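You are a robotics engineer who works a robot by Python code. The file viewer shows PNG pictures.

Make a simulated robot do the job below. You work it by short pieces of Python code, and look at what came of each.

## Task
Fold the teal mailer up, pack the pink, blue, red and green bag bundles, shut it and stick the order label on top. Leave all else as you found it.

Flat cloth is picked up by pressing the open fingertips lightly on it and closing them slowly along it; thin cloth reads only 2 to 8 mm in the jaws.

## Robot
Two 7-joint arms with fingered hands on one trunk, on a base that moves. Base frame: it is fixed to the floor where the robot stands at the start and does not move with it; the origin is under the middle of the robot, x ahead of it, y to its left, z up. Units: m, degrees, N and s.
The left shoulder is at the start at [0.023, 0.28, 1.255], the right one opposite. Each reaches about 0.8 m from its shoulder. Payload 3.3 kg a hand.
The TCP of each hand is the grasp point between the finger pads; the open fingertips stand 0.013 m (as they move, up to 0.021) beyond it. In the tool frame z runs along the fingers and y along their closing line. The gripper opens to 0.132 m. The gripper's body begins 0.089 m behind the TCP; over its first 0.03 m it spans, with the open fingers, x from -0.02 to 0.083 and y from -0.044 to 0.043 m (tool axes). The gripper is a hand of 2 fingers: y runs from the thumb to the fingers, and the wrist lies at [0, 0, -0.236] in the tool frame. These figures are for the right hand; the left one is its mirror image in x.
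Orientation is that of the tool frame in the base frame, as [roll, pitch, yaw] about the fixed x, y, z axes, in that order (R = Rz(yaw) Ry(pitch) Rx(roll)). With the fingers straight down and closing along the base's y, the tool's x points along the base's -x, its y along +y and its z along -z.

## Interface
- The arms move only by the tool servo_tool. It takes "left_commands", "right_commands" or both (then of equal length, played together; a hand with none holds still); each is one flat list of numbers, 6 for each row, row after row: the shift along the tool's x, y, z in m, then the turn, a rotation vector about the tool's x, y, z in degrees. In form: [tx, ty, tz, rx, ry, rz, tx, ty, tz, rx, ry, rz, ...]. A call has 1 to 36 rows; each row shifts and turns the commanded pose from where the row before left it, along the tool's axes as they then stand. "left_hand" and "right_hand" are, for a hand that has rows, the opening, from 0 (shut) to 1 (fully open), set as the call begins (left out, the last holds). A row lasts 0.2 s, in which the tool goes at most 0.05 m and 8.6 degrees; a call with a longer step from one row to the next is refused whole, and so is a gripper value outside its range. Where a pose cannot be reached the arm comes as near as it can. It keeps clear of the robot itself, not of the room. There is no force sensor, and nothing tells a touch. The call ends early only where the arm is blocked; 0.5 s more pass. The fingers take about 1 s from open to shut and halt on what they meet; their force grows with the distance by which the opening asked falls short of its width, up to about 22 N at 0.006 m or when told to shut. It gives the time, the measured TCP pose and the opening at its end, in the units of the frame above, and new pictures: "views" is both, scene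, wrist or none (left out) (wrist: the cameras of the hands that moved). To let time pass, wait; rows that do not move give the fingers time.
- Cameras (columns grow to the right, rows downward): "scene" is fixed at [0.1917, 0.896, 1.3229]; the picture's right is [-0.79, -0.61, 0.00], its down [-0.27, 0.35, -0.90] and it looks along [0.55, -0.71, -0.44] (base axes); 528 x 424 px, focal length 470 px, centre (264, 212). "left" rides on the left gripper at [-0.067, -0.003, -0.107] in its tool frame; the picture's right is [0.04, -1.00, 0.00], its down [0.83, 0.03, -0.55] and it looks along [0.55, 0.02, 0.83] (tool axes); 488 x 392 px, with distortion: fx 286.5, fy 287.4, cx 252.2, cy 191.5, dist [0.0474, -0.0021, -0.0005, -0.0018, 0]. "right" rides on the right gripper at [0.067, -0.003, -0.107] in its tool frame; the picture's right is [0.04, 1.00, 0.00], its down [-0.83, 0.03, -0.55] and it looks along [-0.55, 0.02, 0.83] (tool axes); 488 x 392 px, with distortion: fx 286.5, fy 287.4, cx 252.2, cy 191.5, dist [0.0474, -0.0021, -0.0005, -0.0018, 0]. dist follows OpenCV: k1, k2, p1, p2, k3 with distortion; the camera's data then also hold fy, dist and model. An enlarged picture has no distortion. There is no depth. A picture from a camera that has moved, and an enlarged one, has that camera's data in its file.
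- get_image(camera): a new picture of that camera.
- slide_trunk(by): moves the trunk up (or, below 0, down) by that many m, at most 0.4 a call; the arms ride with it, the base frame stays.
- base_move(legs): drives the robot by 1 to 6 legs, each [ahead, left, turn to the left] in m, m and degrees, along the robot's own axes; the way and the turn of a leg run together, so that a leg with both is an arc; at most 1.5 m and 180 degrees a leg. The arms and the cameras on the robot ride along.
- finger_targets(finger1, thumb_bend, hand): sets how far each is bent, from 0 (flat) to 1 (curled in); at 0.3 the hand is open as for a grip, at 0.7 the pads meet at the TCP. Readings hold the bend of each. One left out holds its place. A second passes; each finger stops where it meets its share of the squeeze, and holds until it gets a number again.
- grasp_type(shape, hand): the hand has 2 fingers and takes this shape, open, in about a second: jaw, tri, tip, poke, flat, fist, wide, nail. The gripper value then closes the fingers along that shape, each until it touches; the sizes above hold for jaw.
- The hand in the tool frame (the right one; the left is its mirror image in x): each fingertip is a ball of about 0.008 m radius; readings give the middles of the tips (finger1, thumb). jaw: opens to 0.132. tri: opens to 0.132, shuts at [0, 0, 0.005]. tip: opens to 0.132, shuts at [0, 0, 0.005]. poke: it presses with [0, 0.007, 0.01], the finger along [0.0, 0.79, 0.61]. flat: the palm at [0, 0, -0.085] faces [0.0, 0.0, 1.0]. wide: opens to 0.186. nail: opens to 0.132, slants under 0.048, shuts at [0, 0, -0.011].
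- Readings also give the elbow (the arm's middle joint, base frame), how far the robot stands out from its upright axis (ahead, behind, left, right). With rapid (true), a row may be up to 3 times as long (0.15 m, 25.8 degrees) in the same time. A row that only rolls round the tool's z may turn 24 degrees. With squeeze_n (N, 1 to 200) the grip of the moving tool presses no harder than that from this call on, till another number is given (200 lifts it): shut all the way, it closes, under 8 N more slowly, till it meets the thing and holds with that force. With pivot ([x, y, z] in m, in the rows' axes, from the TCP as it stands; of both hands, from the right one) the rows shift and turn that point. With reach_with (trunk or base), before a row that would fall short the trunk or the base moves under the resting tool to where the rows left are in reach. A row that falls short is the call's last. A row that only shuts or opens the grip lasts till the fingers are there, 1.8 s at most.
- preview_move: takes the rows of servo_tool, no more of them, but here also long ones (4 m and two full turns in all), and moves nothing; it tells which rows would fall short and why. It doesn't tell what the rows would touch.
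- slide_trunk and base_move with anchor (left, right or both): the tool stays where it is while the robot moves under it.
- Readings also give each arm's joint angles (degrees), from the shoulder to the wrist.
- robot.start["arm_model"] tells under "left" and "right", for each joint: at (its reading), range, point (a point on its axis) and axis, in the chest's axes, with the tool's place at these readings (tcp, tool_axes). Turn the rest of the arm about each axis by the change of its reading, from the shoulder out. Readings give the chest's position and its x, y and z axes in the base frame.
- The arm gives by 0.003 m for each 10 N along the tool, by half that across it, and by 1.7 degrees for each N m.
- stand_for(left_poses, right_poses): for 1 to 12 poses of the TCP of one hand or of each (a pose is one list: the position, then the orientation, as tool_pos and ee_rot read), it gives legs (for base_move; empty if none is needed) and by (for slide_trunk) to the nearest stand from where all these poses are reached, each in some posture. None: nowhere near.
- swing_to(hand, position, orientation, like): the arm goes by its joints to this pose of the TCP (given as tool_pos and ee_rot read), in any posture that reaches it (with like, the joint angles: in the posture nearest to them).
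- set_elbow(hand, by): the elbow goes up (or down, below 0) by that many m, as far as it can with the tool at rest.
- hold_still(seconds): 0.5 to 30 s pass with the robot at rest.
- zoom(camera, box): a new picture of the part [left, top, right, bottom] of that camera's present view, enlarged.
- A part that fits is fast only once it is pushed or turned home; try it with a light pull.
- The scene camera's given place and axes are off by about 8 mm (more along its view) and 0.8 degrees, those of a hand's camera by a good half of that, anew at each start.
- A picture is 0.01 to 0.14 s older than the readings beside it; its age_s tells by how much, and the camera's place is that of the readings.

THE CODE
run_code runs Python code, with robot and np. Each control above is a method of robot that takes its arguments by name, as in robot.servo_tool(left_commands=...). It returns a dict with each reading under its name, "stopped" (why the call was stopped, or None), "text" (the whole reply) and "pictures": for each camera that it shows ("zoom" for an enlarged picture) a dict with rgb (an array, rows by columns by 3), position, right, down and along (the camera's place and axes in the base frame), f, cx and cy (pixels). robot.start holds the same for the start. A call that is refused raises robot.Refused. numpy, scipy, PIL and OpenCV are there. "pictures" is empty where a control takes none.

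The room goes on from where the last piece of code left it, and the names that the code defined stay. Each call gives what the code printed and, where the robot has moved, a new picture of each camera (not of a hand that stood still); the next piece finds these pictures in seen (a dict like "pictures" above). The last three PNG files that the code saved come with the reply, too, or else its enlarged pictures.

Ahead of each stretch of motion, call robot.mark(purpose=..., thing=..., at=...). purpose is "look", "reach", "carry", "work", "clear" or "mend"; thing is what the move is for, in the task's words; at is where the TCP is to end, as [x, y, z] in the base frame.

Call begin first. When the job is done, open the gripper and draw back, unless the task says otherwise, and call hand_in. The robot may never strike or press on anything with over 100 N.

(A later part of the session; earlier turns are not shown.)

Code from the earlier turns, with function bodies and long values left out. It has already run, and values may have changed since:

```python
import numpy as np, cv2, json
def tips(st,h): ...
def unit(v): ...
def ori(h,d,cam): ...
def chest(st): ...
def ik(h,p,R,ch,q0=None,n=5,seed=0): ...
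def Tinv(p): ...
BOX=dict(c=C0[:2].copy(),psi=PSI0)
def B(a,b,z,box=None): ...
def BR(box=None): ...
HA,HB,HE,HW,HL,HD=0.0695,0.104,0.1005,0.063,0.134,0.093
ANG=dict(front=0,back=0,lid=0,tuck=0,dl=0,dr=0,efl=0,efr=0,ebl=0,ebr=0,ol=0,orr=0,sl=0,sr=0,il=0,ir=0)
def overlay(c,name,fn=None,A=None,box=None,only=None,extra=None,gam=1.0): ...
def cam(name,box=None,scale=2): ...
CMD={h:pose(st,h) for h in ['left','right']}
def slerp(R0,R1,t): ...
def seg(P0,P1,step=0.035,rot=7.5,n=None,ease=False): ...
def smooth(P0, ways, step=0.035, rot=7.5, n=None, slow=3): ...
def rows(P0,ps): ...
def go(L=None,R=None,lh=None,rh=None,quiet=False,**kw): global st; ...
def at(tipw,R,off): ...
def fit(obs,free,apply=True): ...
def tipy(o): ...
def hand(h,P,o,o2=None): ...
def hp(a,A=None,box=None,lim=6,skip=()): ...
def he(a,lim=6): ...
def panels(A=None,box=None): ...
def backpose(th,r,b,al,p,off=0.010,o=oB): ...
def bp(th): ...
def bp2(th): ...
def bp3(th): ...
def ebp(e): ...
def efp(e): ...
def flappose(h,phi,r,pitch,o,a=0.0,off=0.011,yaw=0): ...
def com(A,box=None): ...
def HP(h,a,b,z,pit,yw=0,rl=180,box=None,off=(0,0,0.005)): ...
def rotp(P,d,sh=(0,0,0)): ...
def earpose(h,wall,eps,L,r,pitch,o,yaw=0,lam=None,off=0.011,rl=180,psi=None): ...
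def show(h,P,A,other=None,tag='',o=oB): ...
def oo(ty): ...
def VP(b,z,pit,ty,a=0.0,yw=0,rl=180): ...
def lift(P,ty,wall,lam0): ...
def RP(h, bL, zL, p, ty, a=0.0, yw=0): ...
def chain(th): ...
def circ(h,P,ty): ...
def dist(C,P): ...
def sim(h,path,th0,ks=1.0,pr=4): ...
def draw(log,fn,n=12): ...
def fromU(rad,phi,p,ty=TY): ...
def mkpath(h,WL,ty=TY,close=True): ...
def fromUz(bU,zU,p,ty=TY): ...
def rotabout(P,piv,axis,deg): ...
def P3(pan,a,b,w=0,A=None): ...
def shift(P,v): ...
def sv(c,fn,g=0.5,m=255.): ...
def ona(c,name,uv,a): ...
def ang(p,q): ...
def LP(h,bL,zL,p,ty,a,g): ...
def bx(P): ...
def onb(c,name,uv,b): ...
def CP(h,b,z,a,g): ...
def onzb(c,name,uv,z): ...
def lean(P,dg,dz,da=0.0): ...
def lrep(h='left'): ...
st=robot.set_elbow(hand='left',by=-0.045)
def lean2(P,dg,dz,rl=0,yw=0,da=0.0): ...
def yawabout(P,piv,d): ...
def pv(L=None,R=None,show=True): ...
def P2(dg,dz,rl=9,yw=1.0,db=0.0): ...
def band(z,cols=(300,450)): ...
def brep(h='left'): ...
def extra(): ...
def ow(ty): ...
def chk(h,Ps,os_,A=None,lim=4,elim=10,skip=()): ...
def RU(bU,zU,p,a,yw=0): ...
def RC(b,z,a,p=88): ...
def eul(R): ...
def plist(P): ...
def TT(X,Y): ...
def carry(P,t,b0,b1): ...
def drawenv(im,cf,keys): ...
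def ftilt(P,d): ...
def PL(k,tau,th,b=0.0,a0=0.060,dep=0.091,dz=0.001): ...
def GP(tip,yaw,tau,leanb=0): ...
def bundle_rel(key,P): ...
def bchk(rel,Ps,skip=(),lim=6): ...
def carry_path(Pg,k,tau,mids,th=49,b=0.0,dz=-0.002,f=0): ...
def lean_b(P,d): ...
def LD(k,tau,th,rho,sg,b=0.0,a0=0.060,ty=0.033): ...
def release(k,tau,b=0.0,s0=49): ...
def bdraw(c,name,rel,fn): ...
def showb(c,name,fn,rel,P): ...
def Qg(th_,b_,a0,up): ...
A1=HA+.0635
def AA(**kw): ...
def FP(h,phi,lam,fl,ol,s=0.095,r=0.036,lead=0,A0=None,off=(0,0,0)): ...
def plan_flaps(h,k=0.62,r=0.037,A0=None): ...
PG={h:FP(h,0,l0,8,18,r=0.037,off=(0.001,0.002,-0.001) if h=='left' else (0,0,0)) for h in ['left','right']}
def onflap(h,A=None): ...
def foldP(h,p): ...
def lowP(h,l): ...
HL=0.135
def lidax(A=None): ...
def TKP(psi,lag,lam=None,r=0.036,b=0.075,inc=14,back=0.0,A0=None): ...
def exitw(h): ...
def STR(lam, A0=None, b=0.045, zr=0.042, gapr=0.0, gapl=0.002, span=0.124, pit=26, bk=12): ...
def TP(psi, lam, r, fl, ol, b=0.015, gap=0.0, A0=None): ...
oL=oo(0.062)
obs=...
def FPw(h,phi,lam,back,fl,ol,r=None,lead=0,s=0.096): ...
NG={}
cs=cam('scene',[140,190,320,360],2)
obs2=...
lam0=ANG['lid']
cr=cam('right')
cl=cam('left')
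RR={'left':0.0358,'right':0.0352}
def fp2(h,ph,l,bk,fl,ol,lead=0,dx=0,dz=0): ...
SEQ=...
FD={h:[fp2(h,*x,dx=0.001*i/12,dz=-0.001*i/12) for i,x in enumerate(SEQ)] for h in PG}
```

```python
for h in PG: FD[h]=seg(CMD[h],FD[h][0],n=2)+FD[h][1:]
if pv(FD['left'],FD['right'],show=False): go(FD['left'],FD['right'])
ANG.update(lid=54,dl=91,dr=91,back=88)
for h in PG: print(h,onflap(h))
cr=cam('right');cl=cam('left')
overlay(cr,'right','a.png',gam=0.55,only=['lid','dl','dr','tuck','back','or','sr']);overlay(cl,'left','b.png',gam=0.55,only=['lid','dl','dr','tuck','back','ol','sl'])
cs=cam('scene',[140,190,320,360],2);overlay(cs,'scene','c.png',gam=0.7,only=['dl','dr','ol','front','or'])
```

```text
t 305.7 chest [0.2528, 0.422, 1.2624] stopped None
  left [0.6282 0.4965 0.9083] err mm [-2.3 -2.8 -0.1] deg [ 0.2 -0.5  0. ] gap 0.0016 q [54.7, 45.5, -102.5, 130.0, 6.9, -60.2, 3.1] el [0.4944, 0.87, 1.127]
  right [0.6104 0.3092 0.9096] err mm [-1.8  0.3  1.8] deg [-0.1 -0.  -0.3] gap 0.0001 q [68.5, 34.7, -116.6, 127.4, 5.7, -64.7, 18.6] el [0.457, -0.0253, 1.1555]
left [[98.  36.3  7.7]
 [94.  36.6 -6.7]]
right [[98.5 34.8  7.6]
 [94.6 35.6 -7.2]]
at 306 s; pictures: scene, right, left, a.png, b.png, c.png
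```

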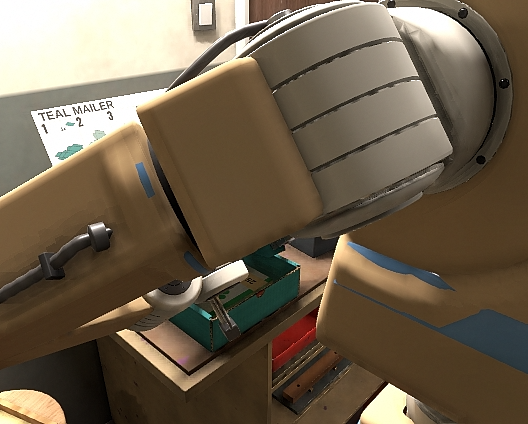

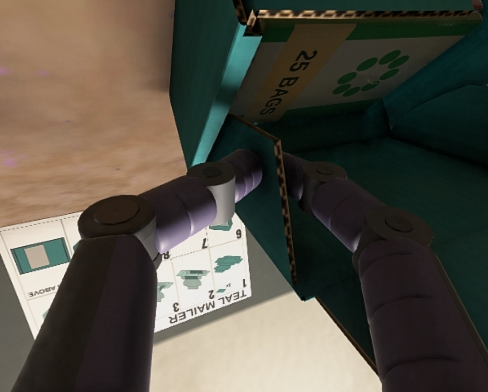

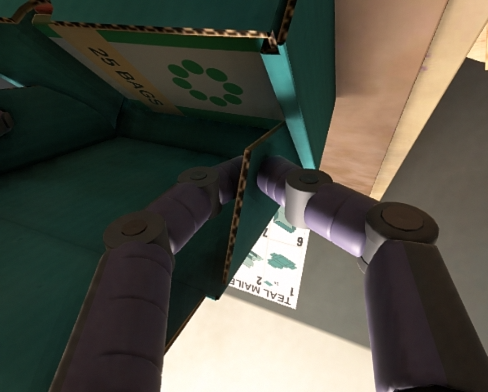

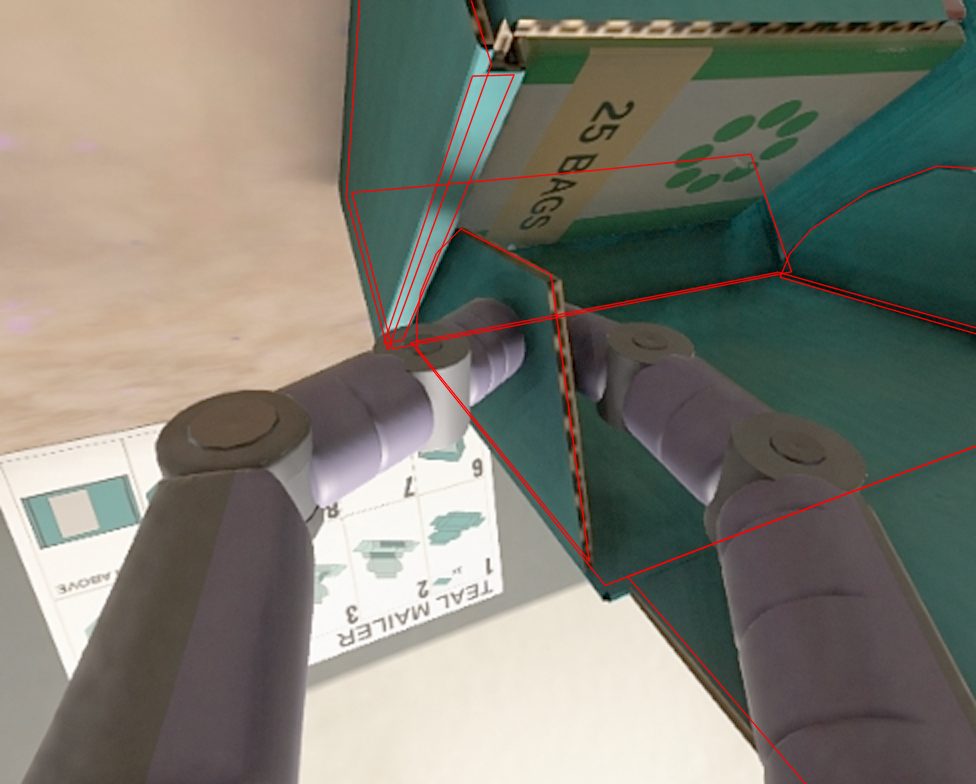

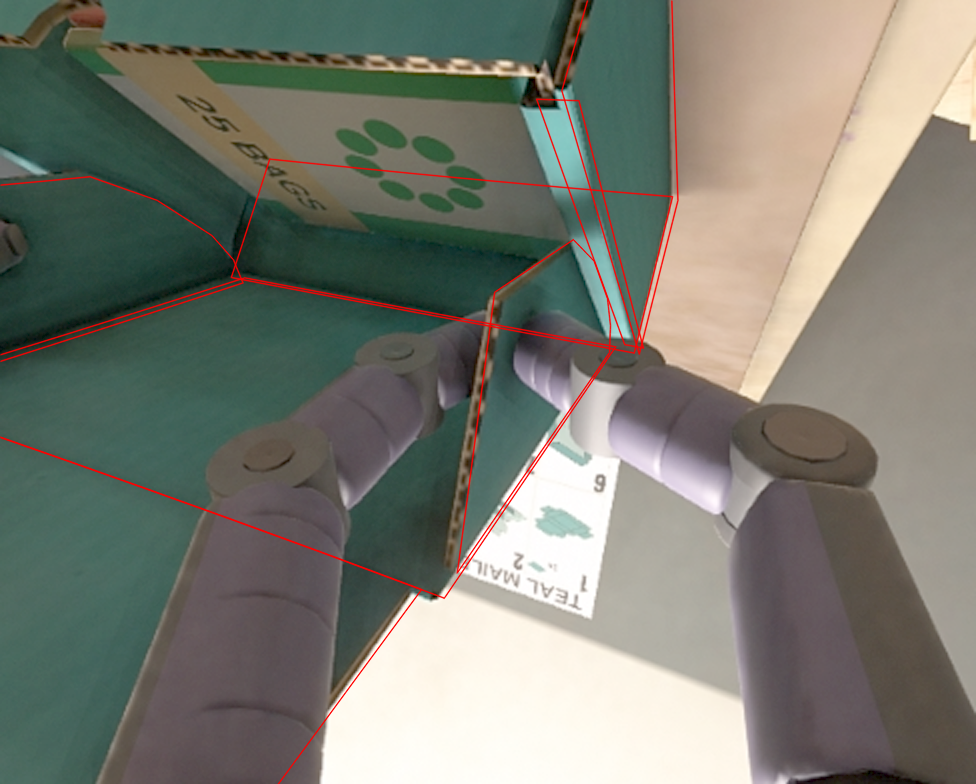

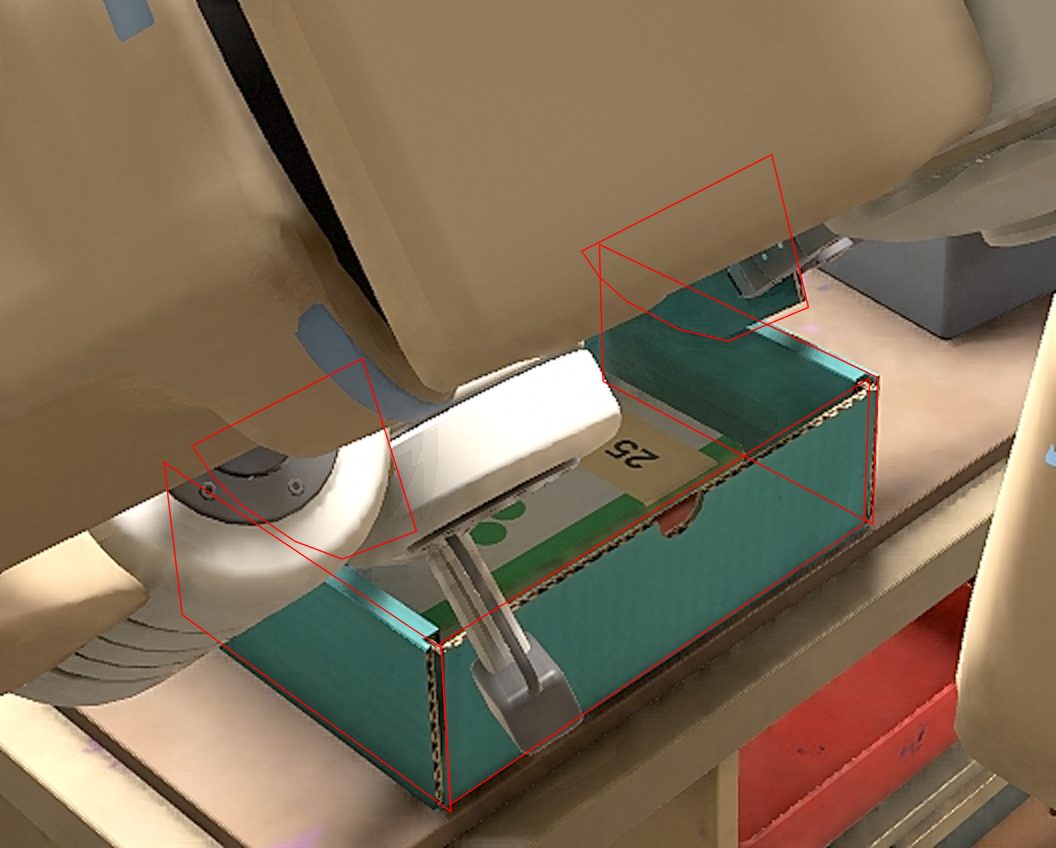

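```python
BOX['c']=np.array([0.6487,0.3997]);BOX['psi']=-5.5;ANG.update(front=87.5)
es,ed,eb=lidax()
XL=exitw('left')
S0,_=STR(54,b=0.05,gapr=0.008,gapl=0.012,span=2*tipy(0.98))
tS=-S0[1][:,2]
preS=shift(S0,tS*0.085+eb*0.01)
w1=(XL[-1][0]+eb*0.05+es*0.004,slerp(XL[-1][1],S0[1],0.35))
w2=(0.5*(w1[0]+preS[0])+eb*0.022,slerp(XL[-1][1],S0[1],0.85))
LA_=XL+smooth(XL[-1],[w1,w2],rot=8.2,n=7,slow=0)
LB_=smooth(LA_[-1],[preS,S0],n=7,slow=2)
chk('left',LA_,0.15,lim=6);chk('left',LB_,0.98,lim=6)
rr=np.array(rows(CMD['left'],LA_+LB_)).reshape(-1,6);print(np.round(np.linalg.norm(rr[:,3:],axis=1),1),np.round(np.linalg.norm(rr[:,:3],axis=1)*1000))
if pv(LA_+LB_,None):
    robot.mark(purpose='clear',thing='left dust flap',at=[float(x) for x in LA_[-1][0]])
    if go([CMD['left']]+LA_,None,lh=0.15,quiet=True):
        robot.mark(purpose='reach',thing='mailer lid and back wall',at=[float(x) for x in S0[0]])
        go(LB_[:3],None,lh=0.98)
cr=cam('right');cl=cam('left')
overlay(cr,'right','a.png',gam=0.55,only=['lid','dl','dr','tuck','back','or','sr']);overlay(cl,'left','b.png',gam=0.55,only=['lid','dl','tuck','back','ol','sl'])
cs=cam('scene',[140,190,320,360],2);overlay(cs,'scene','c.png',gam=0.7,only=['dl','dr','ol','front','or','lid','tuck'])
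```

```text
left 0 [('dl', 'f1 l2', 1)] []
   left 1 [('dl', 'f1 tip', 6)] []
   left 6 [('back', 'th l1', 6)] []
[0.  0.  0.  7.2 7.2 7.2 7.2 7.2 7.2 7.2 3.2 3.2 2.2 0.2 0.  0.  0. ] [10. 16. 16. 17. 17. 13. 13. 15. 15. 15. 27. 27. 26. 27. 27. 18.  9.]
17 rows | ['every row is in reach']
t 310.1 chest [0.254, 0.4224, 1.2613] stopped None
  left [0.7141 0.5019 0.9408] err mm [-0.7 -2.8 -0.2] deg [ 0.4 -0.4 -0.3] gap 0.1282 q [78.4, 28.2, -111.1, 52.8, -25.0, 64.7, 6.7] el [0.566, 0.7882, 1.1944]
  right [0.612  0.3094 0.9097] err mm [-0.2  0.5  1.9] deg [ 0.1 -0.2 -0.3] gap 0.0001 q [68.6, 34.7, -116.7, 127.7, 6.1, -64.8, 18.3] el [0.4558, -0.0246, 1.1534]
at 310 s; pictures: scene, left, a.png, b.png, c.png
```

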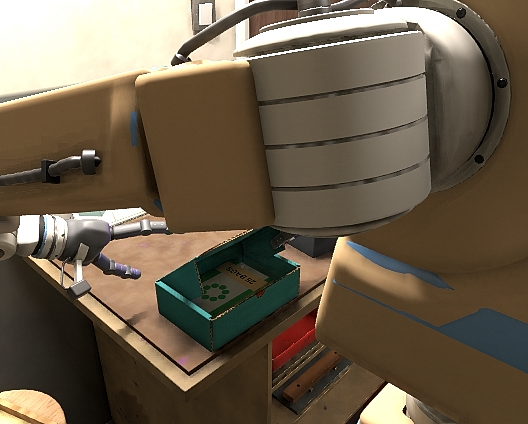

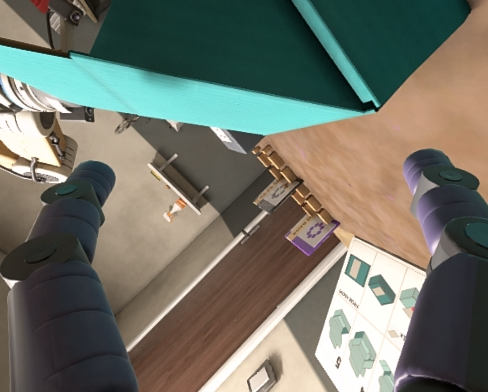

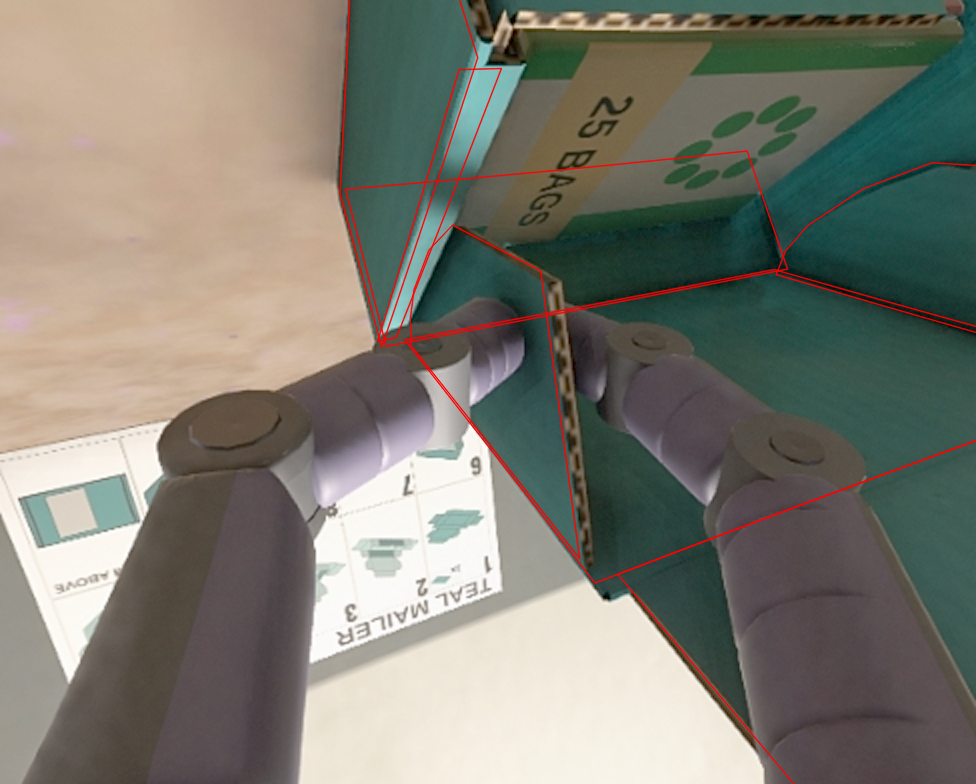

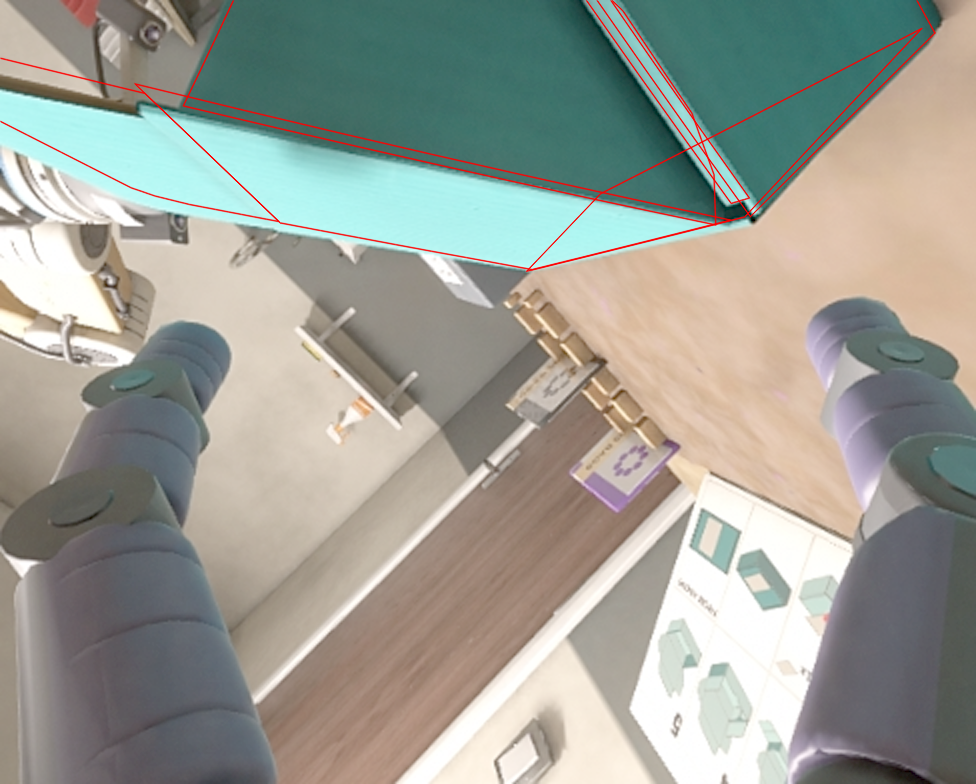

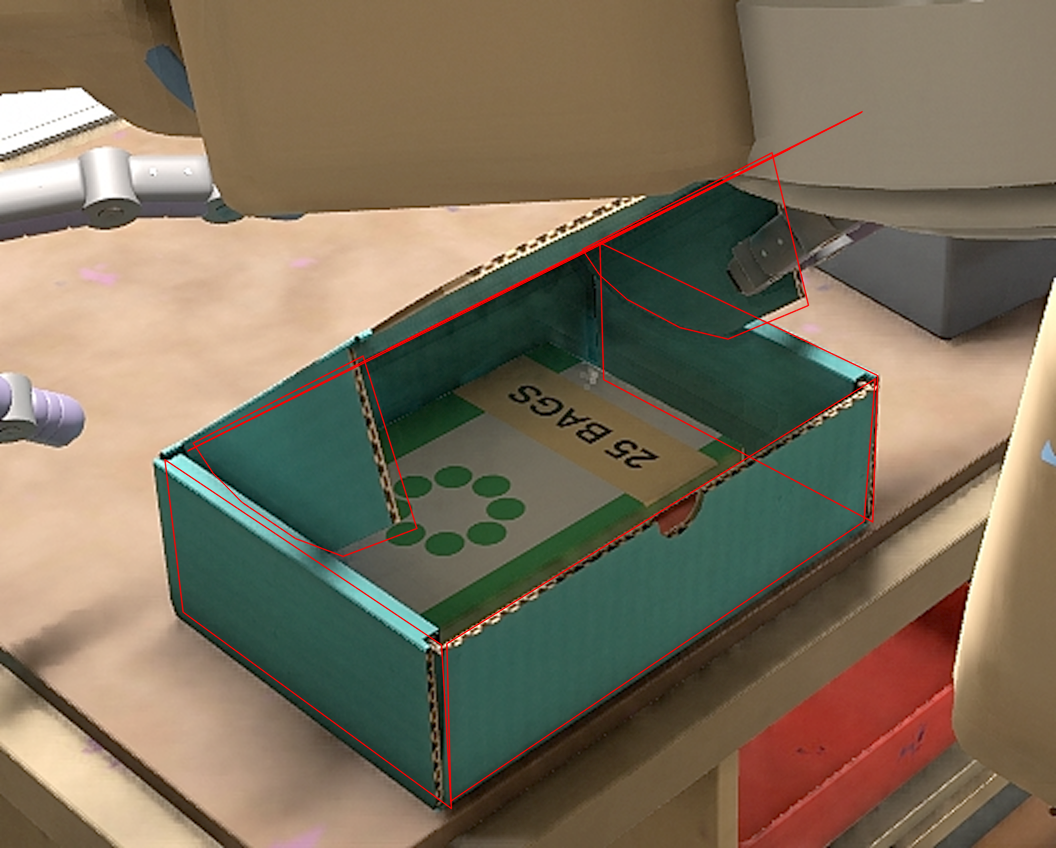

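```python
fit([('left',cl,(755,219),'ol',(0.0705,0.1675,-0.003)),('left',cl,(940,22),'ol',(0.0705,HB,-0.003)),('left',cl,(140,108),'lid',(A1+HL,HD,-0.0015)),('left',cl,(528,270),'back',(A1,-HE,-0.003)),
('scene',cs,(153,462),'ol',(0.0705,0.1675,-0.003)),('scene',cs,(174,614),'ol',(0.0705,HB,-0.003)),('scene',cs,(441,648),'front',(-HA-HW,HE,-0.0015)),('scene',cs,(869,386),'front',(-HA-HW,-HE,-0.0015)),('scene',cs,(426,647),'ol',(-0.0705,0.1675,-0.003)),('scene',cs,(363,335),'lid',(A1+HL,HD,-0.0015))],['x','y','psi','lid','front','back'])
lamS=ANG['lid']
S0,_=STR(lamS,b=0.05,gapr=0.008,gapl=0.012,span=2*tipy(0.98));S1,x=STR(lamS+0.5,b=0.05,gapr=0.0005,gapl=0.0)
LB_=smooth(CMD['left'],[S0],n=4,slow=2);chk('left',LB_,0.98,lim=5);print(np.round((S1[0]-S0[0])*1000,1),x)
if pv(LB_+[S1],None,show=False):
    if go(LB_,None,quiet=True): go([S1,S1],None,lh=oL,squeeze_n=200)
def ltips():
    T_=tips(st,'left');Pn=panels();M=Pn['lid'][0];a=(T_[0]-M[:3,3])@M[:3,:3];M=Pn['back'][0];b=(T_[1]-M[:3,3])@M[:3,:3]
    print('lid tip s,b,gap',np.round([1000*(a[0]-A1),1000*a[1],-1000*(a[2]+0.011)],1),'rear z,b,gap',np.round([1000*(b[0]-HA),1000*b[1],-1000*(b[2]+0.011)],1))
ltips()
cl=cam('left');overlay(cl,'left','b.png',gam=0.55,only=['lid','dl','tuck','back','ol','sl'])
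cs=cam('scene',[110,190,320,360],2);overlay(cs,'scene','c.png',gam=0.7,only=['dl','dr','ol','front','or','lid','tuck'])
```

```text
delta {'x': np.float64(-1.3), 'y': np.float64(0.9), 'psi': np.float64(-1.0), 'lid': np.float64(-0.4), 'front': np.float64(1.8), 'back': np.float64(-0.8)} res mm [ 0.9 -0.7  2.1  2.6 -0.9  0.5 -0.3  1.2  1.7  0.1  0.8  0.3 -0.4 -0.7  3.1 -0.7  0.5  1.6 -0.5  2.6]
{'c': array([0.6474, 0.4006]), 'psi': np.float64(-6.5325285887575335)} [ 0.0713 -0.1539  0.    ] {'front': 89.3, 'back': 87.2, 'lid': 53.6, 'dl': 91.0, 'dr': 91.0, 'efl': 90.0, 'efr': 90.0, 'ebl': 90.0, 'ebr': 90.0, 'ol': 90.1, 'orr': 90.3, 'sl': 90.0, 'sr': 90.0, 'il': 90.0, 'ir': 90.0, 'dz': 0.0}
[-2.2  3.9 -9. ] [0.0982 0.0217]
t 312.9 chest [0.2529, 0.4214, 1.2622] stopped None
  left [0.6948 0.4338 0.9008] err mm [ 0.4 -1.9  0. ] deg [ 0.2 -0.1 -0.1] gap 0.1151 q [72.0, 18.8, -108.9, 48.0, -22.2, 59.5, 6.8] el [0.5679, 0.7451, 1.1631]
  right [0.6118 0.3089 0.9093] err mm [-0.4  0.   1.5] deg [ 0.1 -0.1 -0.2] gap 0.0001 q [68.6, 34.7, -116.7, 127.7, 6.1, -64.8, 18.2] el [0.4558, -0.0246, 1.1534]
lid tip s,b,gap [100.7  19.7   0.4] rear z,b,gap [40.  48.1  2.6]
at 313 s; pictures: scene, left, b.png, c.png
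```

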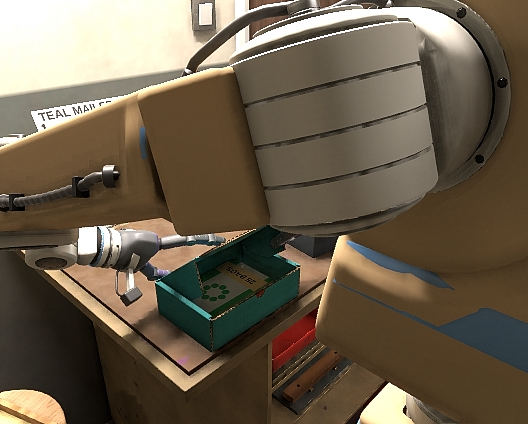

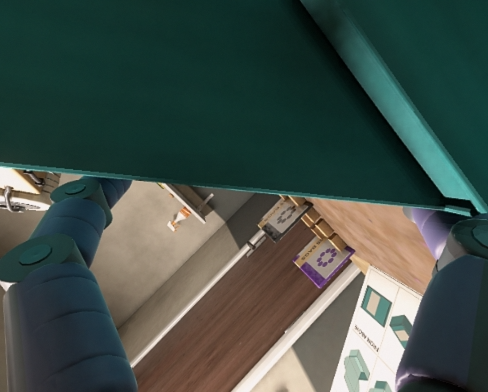

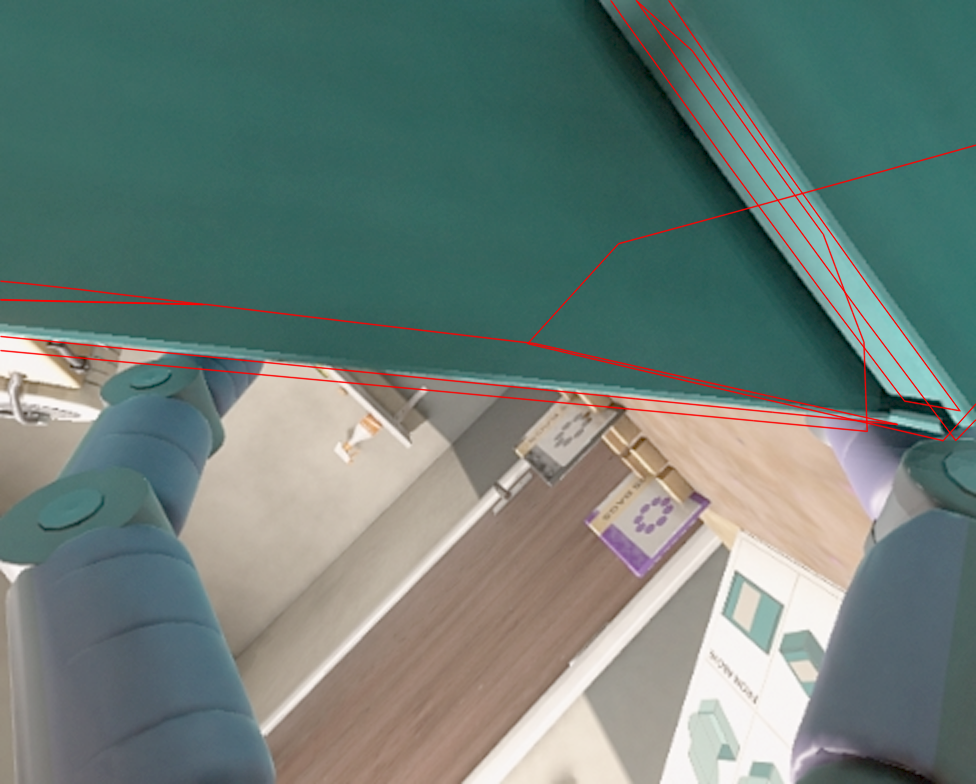

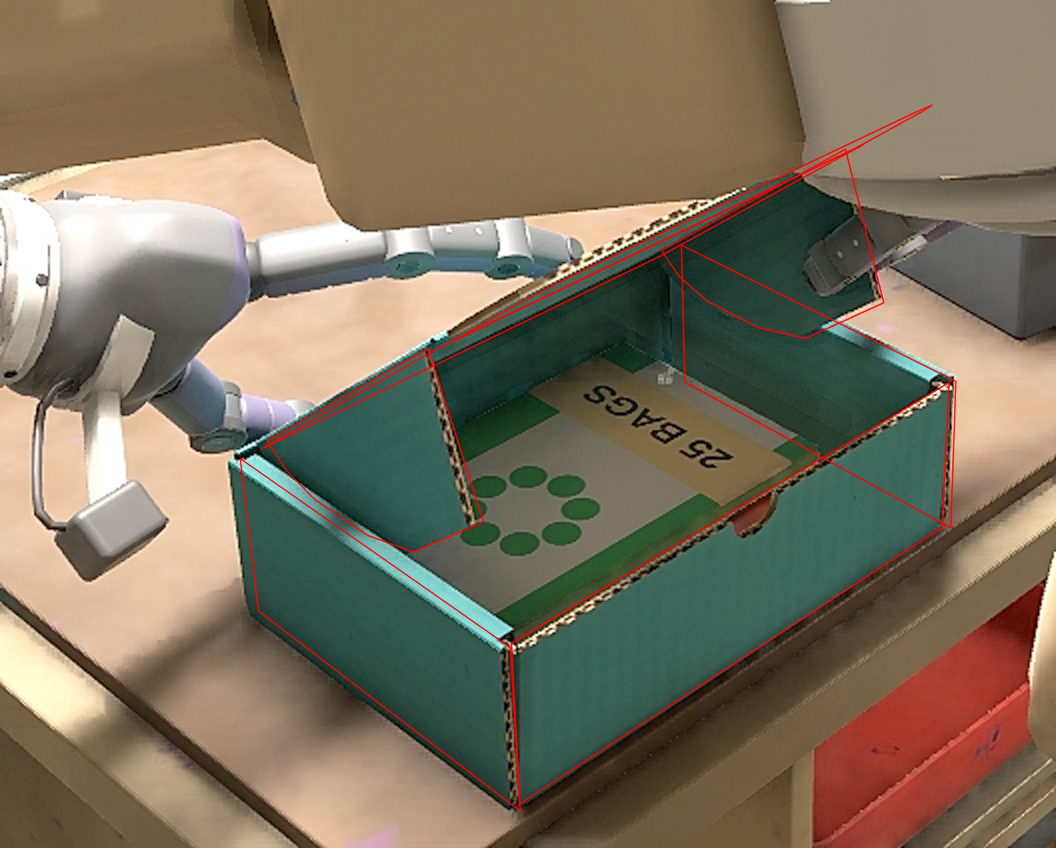

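```python
BOX['c']=np.array([0.648,0.400]);BOX['psi']=-5.8;ANG.update(front=88.5,lid=53.5,dl=90,dr=90)
es,ed,eb=lidax()
def TKR(psi,lag,lam=None,r=0.036,b=-0.074,inc=15,back=0.0,A0=None):
    A=dict(A0 or ANG);A['tuck']=psi
    if lam is not None: A['lid']=lam
    M=panels(A)['tuck'][0];tc=(M@[A1+HL+r,b,-0.0015,1])[:3]
    es,ed,eb=lidax(A)
    t=-np.cos(np.radians(inc))*eb+np.sin(np.radians(inc))*unit(es*0.95-ed*0.2)
    a=np.radians(psi+lag);camd=(np.cos(a)*es+np.sin(a)*ed)
    return at(tc+back*t,ori('right',-t,camd),[0,0,0.005])
XR=exitw('right')
preT=TKR(0,0,back=0.036)
mid=(XR[-1][0]-eb*0.042+es*0.008,slerp(XR[-1][1],preT[1],0.25))
mid2=(preT[0]-eb*0.012+ed*0.008,slerp(XR[-1][1],preT[1],0.72))
WR_=smooth(XR[-1],[mid,mid2,preT],rot=8.3,slow=1);print(len(WR_));chk('right',XR[1:]+WR_,0.16,lim=8)
PS=[(2,3),(6,7),(11,10),(16,13),(22,15),(28,17),(34,19),(41,20),(48,21),(55,22),(62,22),(68,22),(73,22),(76,22)]
TF=[TKR(p,l) for p,l in PS]
for (p,l),P in zip(PS,TF):
    a=hand('right',P,0.0);r=hp(a,AA(tuck=p),lim=10,skip=('tuck',))+he(a,lim=20)
    if r: print(p,r)
q=st['right_joint angles']
for i,P in enumerate(XR+WR_+[TKR(0,0)]+TF):
    r=ik('right',P[0],P[1],chest(st),q0=q,n=1);q=r[1]
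    if i%4==0: print('   ',i,r)
print(pv(None,XR+WR_+[TKR(0,0)]+TF))
```

```text
12
68 [('dr', 'th l1', 8)]
73 [('dr', 'th l1', 5)]
76 [('dr', 'th l1', 3)]
    0 (15, array([ 37,  39, -79, 129,  -6, -65,  -2]), array([ 0.37, -0.04,  1.07]))
    4 (7, array([ 40,  52, -69, 137, -33, -48,  35]), array([ 0.35, -0.09,  1.11]))
    8 (14, array([ 32,  58, -51, 130, -41, -13,  59]), array([ 0.32, -0.11,  1.12]))
    12 (26, array([ 26,  56, -46, 118, -34,  12,  75]), array([ 0.31, -0.1 ,  1.11]))
    16 (34, array([ 25,  47, -48, 110, -32,  15,  74]), array([ 0.33, -0.07,  1.07]))
    20 (34, array([ 26,  48, -53, 110, -28,  16,  40]), array([ 0.33, -0.07,  1.08]))
    24 (37, array([ 27,  48, -57, 107, -25,  18,   8]), array([ 0.33, -0.07,  1.08]))
    28 (41, array([ 29,  47, -62, 103, -22,  20, -18]), array([ 0.34, -0.07,  1.08]))
30 rows | ['every row is in reach']
True
at 313 s; pictures: scene
```

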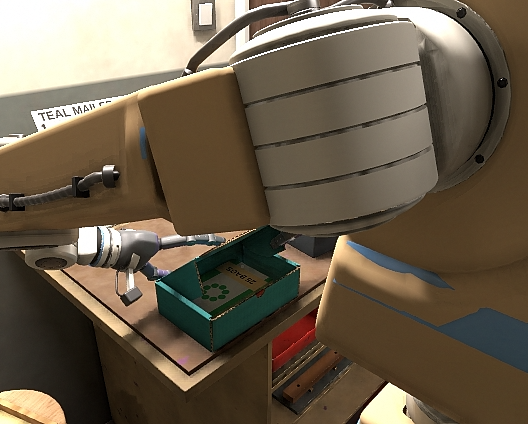

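```python
robot.mark(purpose='reach',thing='tuck flap of the mailer lid',at=[float(x) for x in TKR(0,0)[0]])
if pv(None,XR+WR_,show=False):
    if go(None,[CMD['right']]+XR,rh=0.107,quiet=True): go(None,WR_,rh=0.16)
ltips()
cr=cam('right');overlay(cr,'right','a.png',gam=0.55,only=['lid','dl','dr','tuck','back','or','sr','front'])
cl=cam('left');overlay(cl,'left','b.png',gam=0.55,only=['lid','dl','tuck','back','ol','sl'])
cs=cam('scene',[110,190,320,360],2);overlay(cs,'scene','c.png',gam=0.7,only=['dl','dr','ol','front','or','lid','tuck'])
```

```text
t 318.9 chest [0.2532, 0.42, 1.264] stopped None
  left [0.6949 0.4338 0.9007] err mm [ 0.5 -1.9 -0.1] deg [ 0.2 -0.2 -0.1] gap 0.1074 q [71.8, 18.6, -109.1, 47.4, -22.1, 59.8, 6.7] el [0.5702, 0.7417, 1.1641]
  right [0.5701 0.2939 0.9924] err mm [-0.5  0.2  0.6] deg [ 0.2  0.1 -0.1] gap 0.0294 q [69.0, 59.4, -114.9, 114.5, 11.0, 21.8, 92.5] el [0.3693, -0.1092, 1.1893]
lid tip s,b,gap [98.3 19.7 -0.7] rear z,b,gap [42.3 48.4  1.6]
at 319 s; pictures: scene, right, left, a.png, b.png, c.png
```

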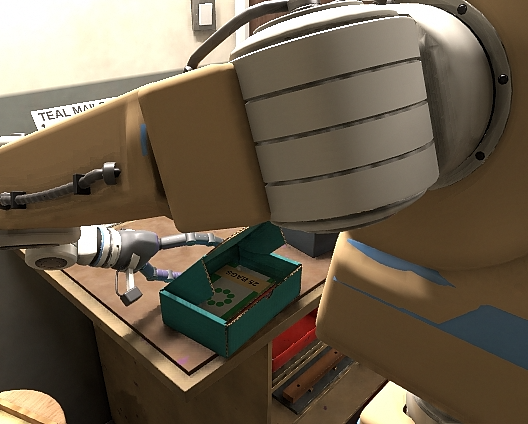

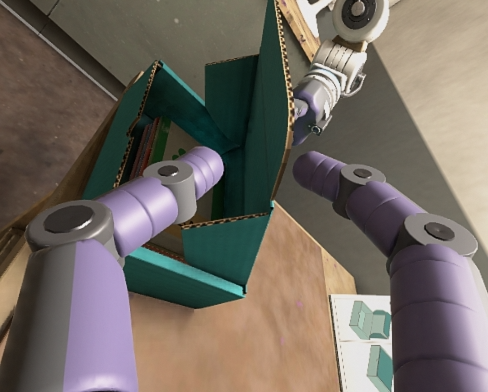

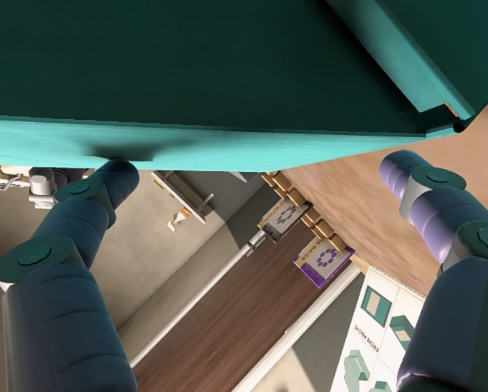

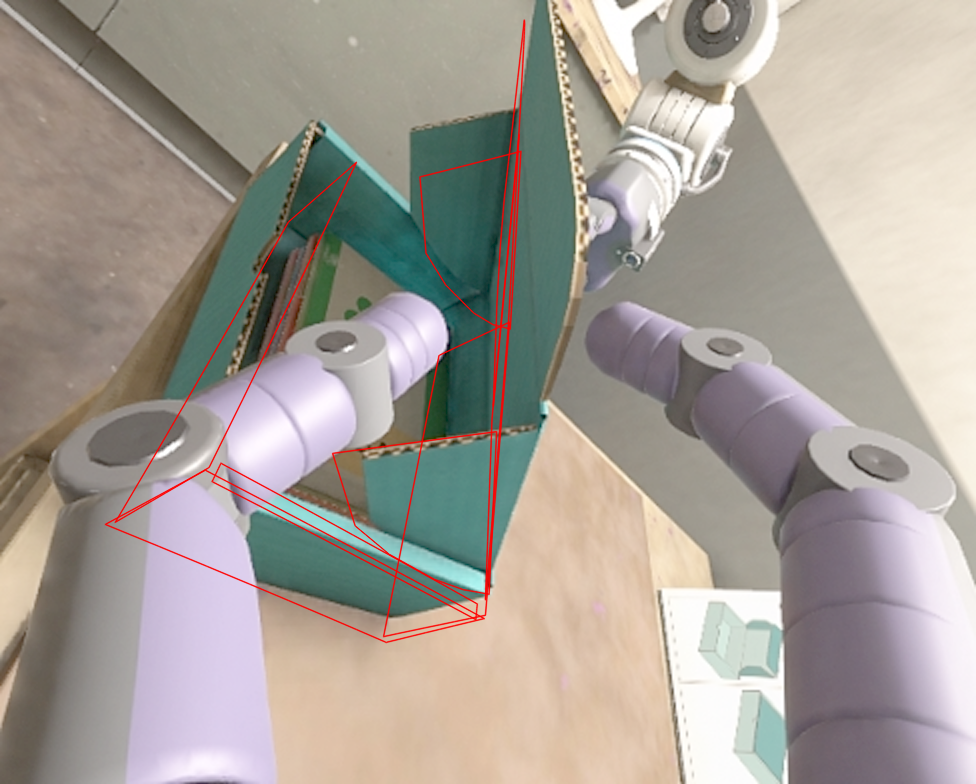

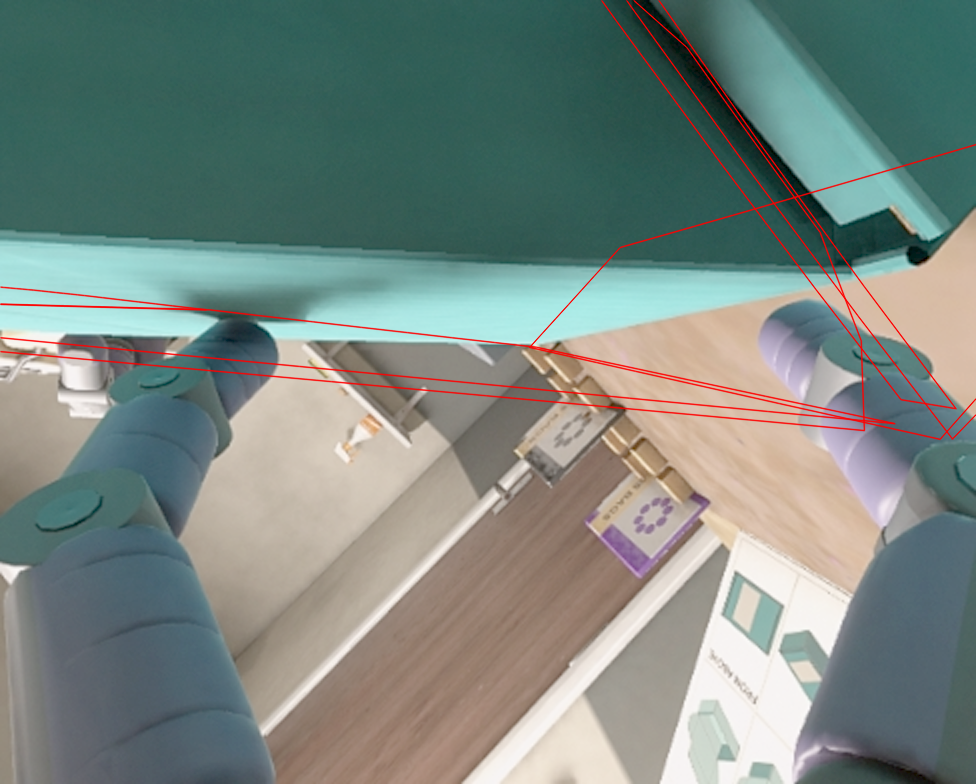

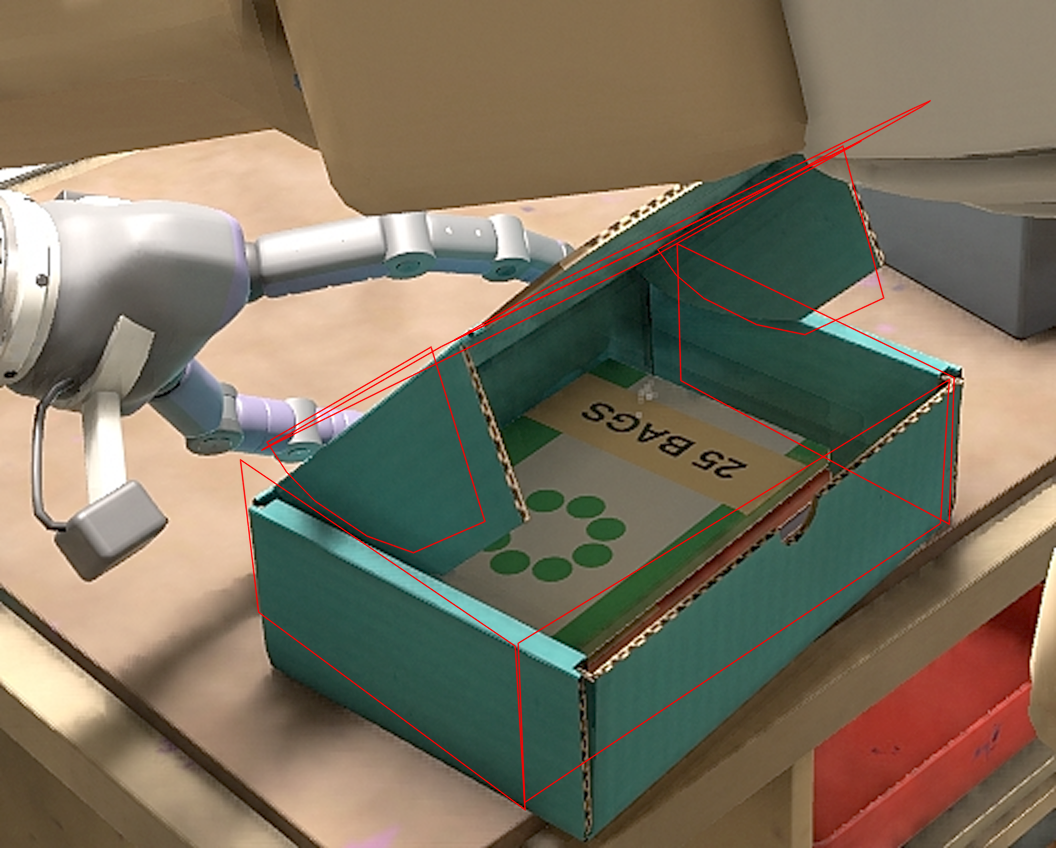

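```python
obs=[('scene',cs,(250,510),'ol',(0.0705,0.1675,-0.003)),('scene',cs,(271,668),'ol',(0.0705,HB,-0.003)),('scene',cs,(593,678),'front',(-HA-HW,HE,-0.0015)),('scene',cs,(958,382),'front',(-HA-HW,-HE,-0.0015)),('scene',cs,(578,676),'ol',(-0.0705,0.1675,-0.003)),('scene',cs,(584,839),'ol',(-0.0705,HB,-0.003)),
('scene',cs,(472,332),'lid',(A1+HL,HD,-0.0015)),('scene',cs,(524,519),'dl',(0.242,0.147,-0.0015)),('scene',cs,(882,262),'dr',(0.242,-0.147,-0.0015)),
('right',cr,(545,410),'lid',(A1+HL,-HD,-0.0015)),('right',cr,(364,455),'dr',(0.242,-0.147,-0.0015)),('right',cr,(412,130),'dl',(0.242,0.147,-0.0015)),('right',cr,(485,595),'or',(0.0705,-0.1675,-0.003)),('right',cr,(392,618),'or',(0.0705,-HB,-0.003)),('right',cr,(314,124),'front',(-HA-HW,HE,-0.0015)),
('left',cl,(916,256),'back',(A1,HE,-0.0015)),('left',cl,(835,222),'il',(0.066,0.1745,-0.003)),('left',cl,(520,342),'back',(A1,-HE,-0.003))]
fit(obs,['x','y','psi','lid','front','back','tilt'] if False else ['x','y','psi','lid','front','back'])
ltips()
overlay(cr,'right','a.png',gam=0.55,only=['lid','dl','dr','tuck','back','or','sr','front']);overlay(cl,'left','b.png',gam=0.55,only=['lid','dl','tuck','back','ol','sl']);overlay(cs,'scene','c.png',gam=0.7,only=['dl','dr','ol','front','or','lid','tuck'])
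for a,b in [(-0.071,0.106),(-0.071,-0.106),(0.071,0.106),(0.071,-0.106)]: print(Tinv(B(a,b,0)))
```

```text
delta {'x': np.float64(-12.8), 'y': np.float64(5.8), 'psi': np.float64(7.1), 'lid': np.float64(-8.2), 'front': np.float64(-0.6), 'back': np.float64(1.5)} res mm [-0.4  0.7 -1.3 -0.   0.  -0.5  1.2 -1.3  0.2  1.8  0.7  2.8 -1.  -1.   2.3 -1.5  1.4 -0.1 -0.4  0.8 -0.8 -3.1 -1.7 -1.   0.1 -0.6 -1.4  0.8 -0.3
  0.6  0.4  1.5  1.   2.4  7.8  3.1]
{'c': array([0.6352, 0.4058]), 'psi': np.float64(1.337376124455803)} [ 0.0587 -0.1499  0.    ] {'front': 87.9, 'back': 88.7, 'lid': 45.3, 'dl': 90.0, 'dr': 90.0, 'efl': 90.0, 'efr': 90.0, 'ebl': 90.0, 'ebr': 90.0, 'ol': 90.1, 'orr': 90.3, 'sl': 90.0, 'sr': 90.0, 'il': 90.0, 'ir': 90.0, 'dz': 0.0}
lid tip s,b,gap [87.  13.2 -0.2] rear z,b,gap [42.4 31.7 20.7]
[-0.0246 -0.0532  0.8132]
[ 0.001  -0.2637  0.8132]
[ 0.1164 -0.0361  0.8132]
[ 0.142  -0.2465  0.8132]
at 319 s; pictures: a.png, b.png, c.png
```

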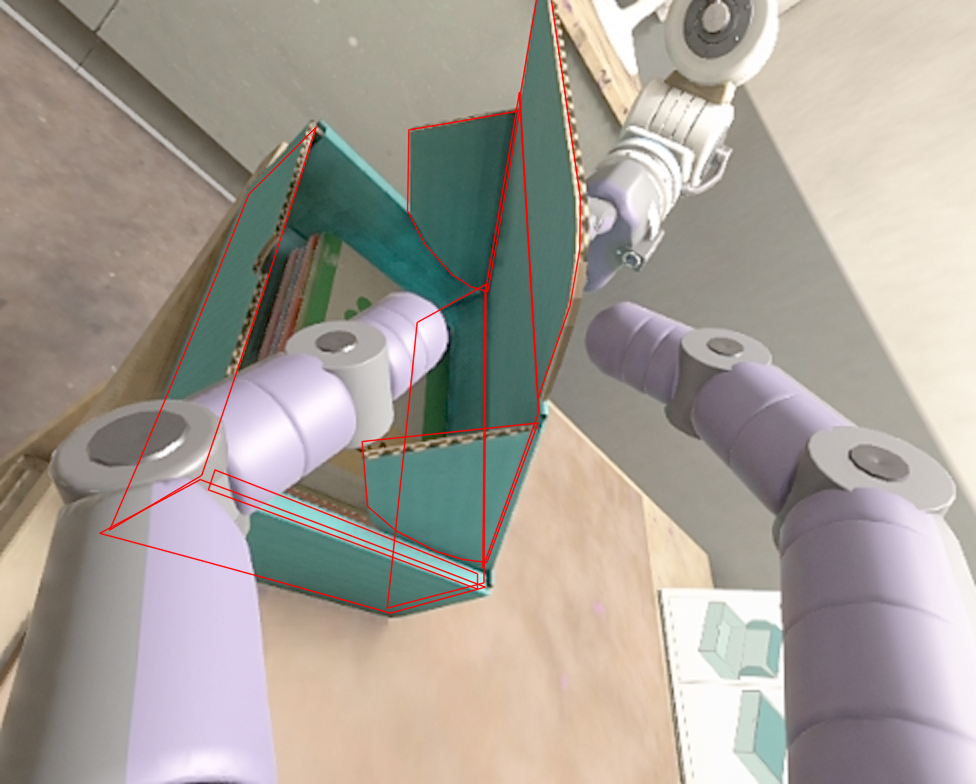

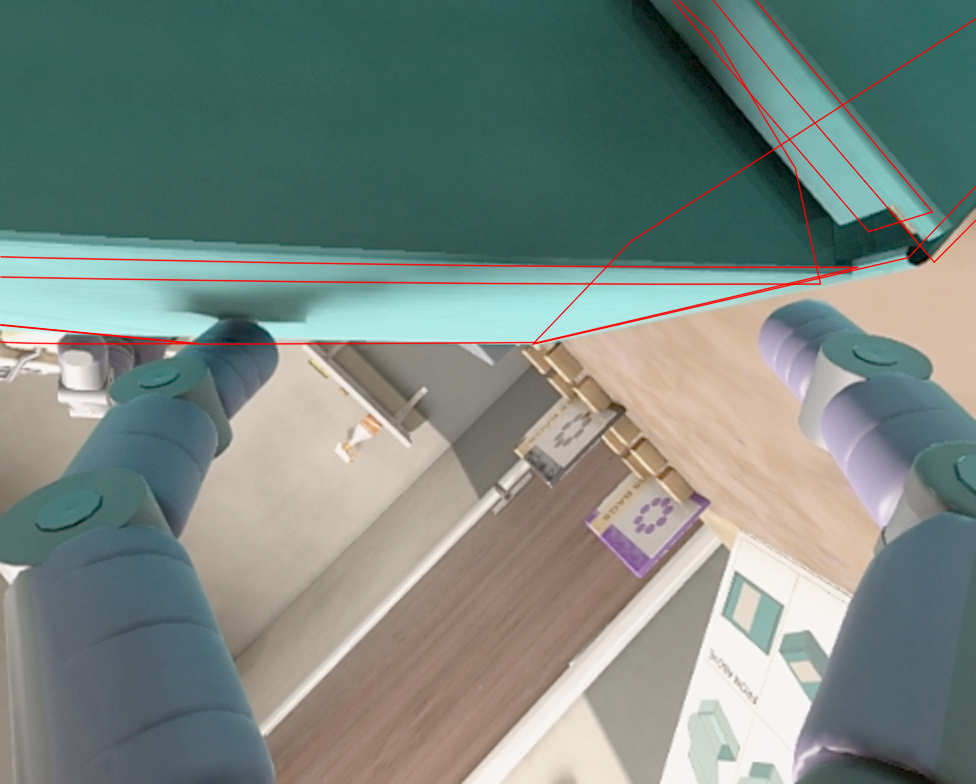

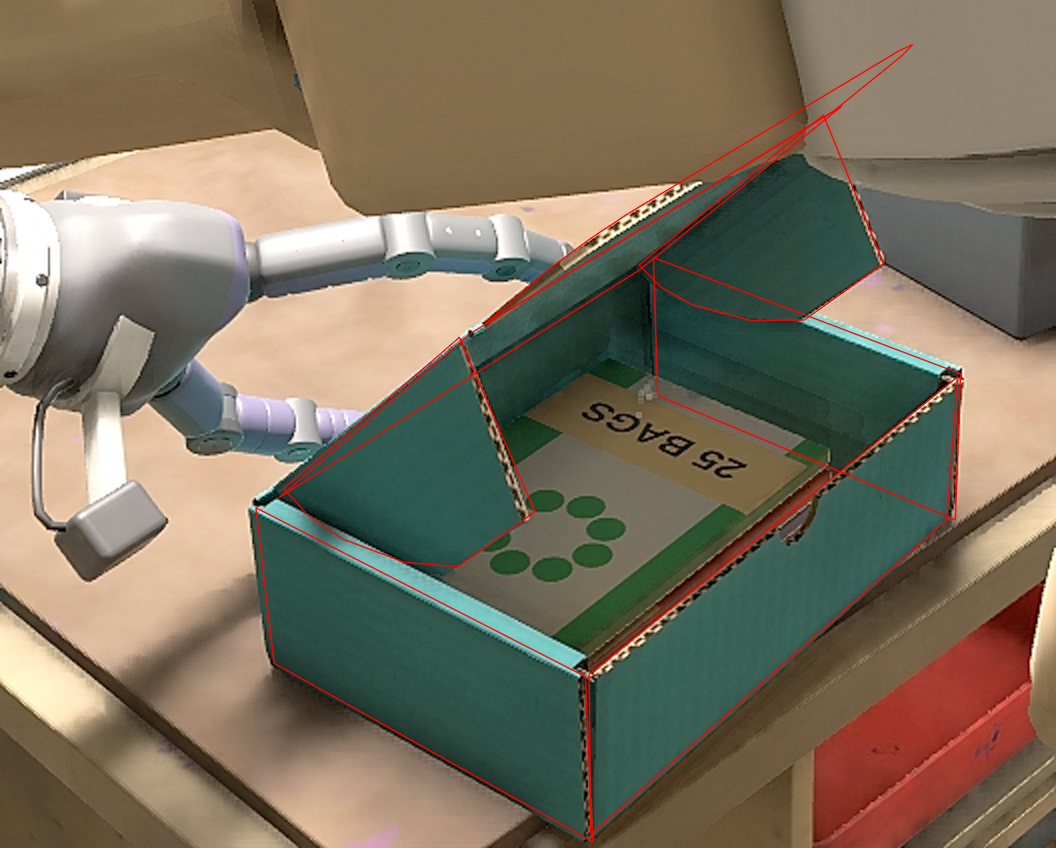

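```python
es,ed,eb=lidax()
PT0=TKR(0,0,b=-0.073)
Rin=smooth(CMD['right'],[TKR(0,0,b=-0.073,back=0.034),PT0],n=5,slow=2);chk('right',Rin,0.225,lim=8)
rr=np.array(rows(CMD['right'],Rin)).reshape(-1,6);print(np.round(np.linalg.norm(rr[:,3:],axis=1),1),np.round(np.linalg.norm(rr[:,:3],axis=1)*1000))
def ontuck(A=None):
    M=panels(A)['tuck'][0];L=(tips(st,'right')-M[:3,3])@M[:3,:3]
    return np.round(np.c_[L[:,0]-A1-HL,L[:,1],L[:,2]+0.0015]*1000,1)
if pv(None,Rin,show=False): go(None,Rin)
print(ontuck())
cr=cam('right');overlay(cr,'right','a.png',gam=0.55,only=['lid','dl','dr','tuck','back','or','sr','front'])
```

```text
[3.6 3.6 2.4 0.1 0. ] [ 8.  8. 15. 11.  6.]
t 320.4 chest [0.2555, 0.4196, 1.2556] stopped None
  left [0.6952 0.4342 0.9006] err mm [ 0.8 -1.5 -0.2] deg [ 0.2 -0.2 -0.1] gap 0.1091 q [72.9, 19.9, -109.0, 50.2, -21.8, 58.7, 7.8] el [0.5695, 0.7448, 1.1606]
  right [0.5883 0.3274 1.001 ] err mm [-0.2  0.5  1.6] deg [ 0.1 -0.1  0. ] gap 0.0294 q [73.8, 51.1, -111.0, 107.9, 3.4, 27.2, 103.7] el [0.4108, -0.086, 1.1835]
[[ 37.3 -71.8 -23.6]
 [ 37.2 -74.4  22. ]]
at 320 s; pictures: scene, right, a.png
```

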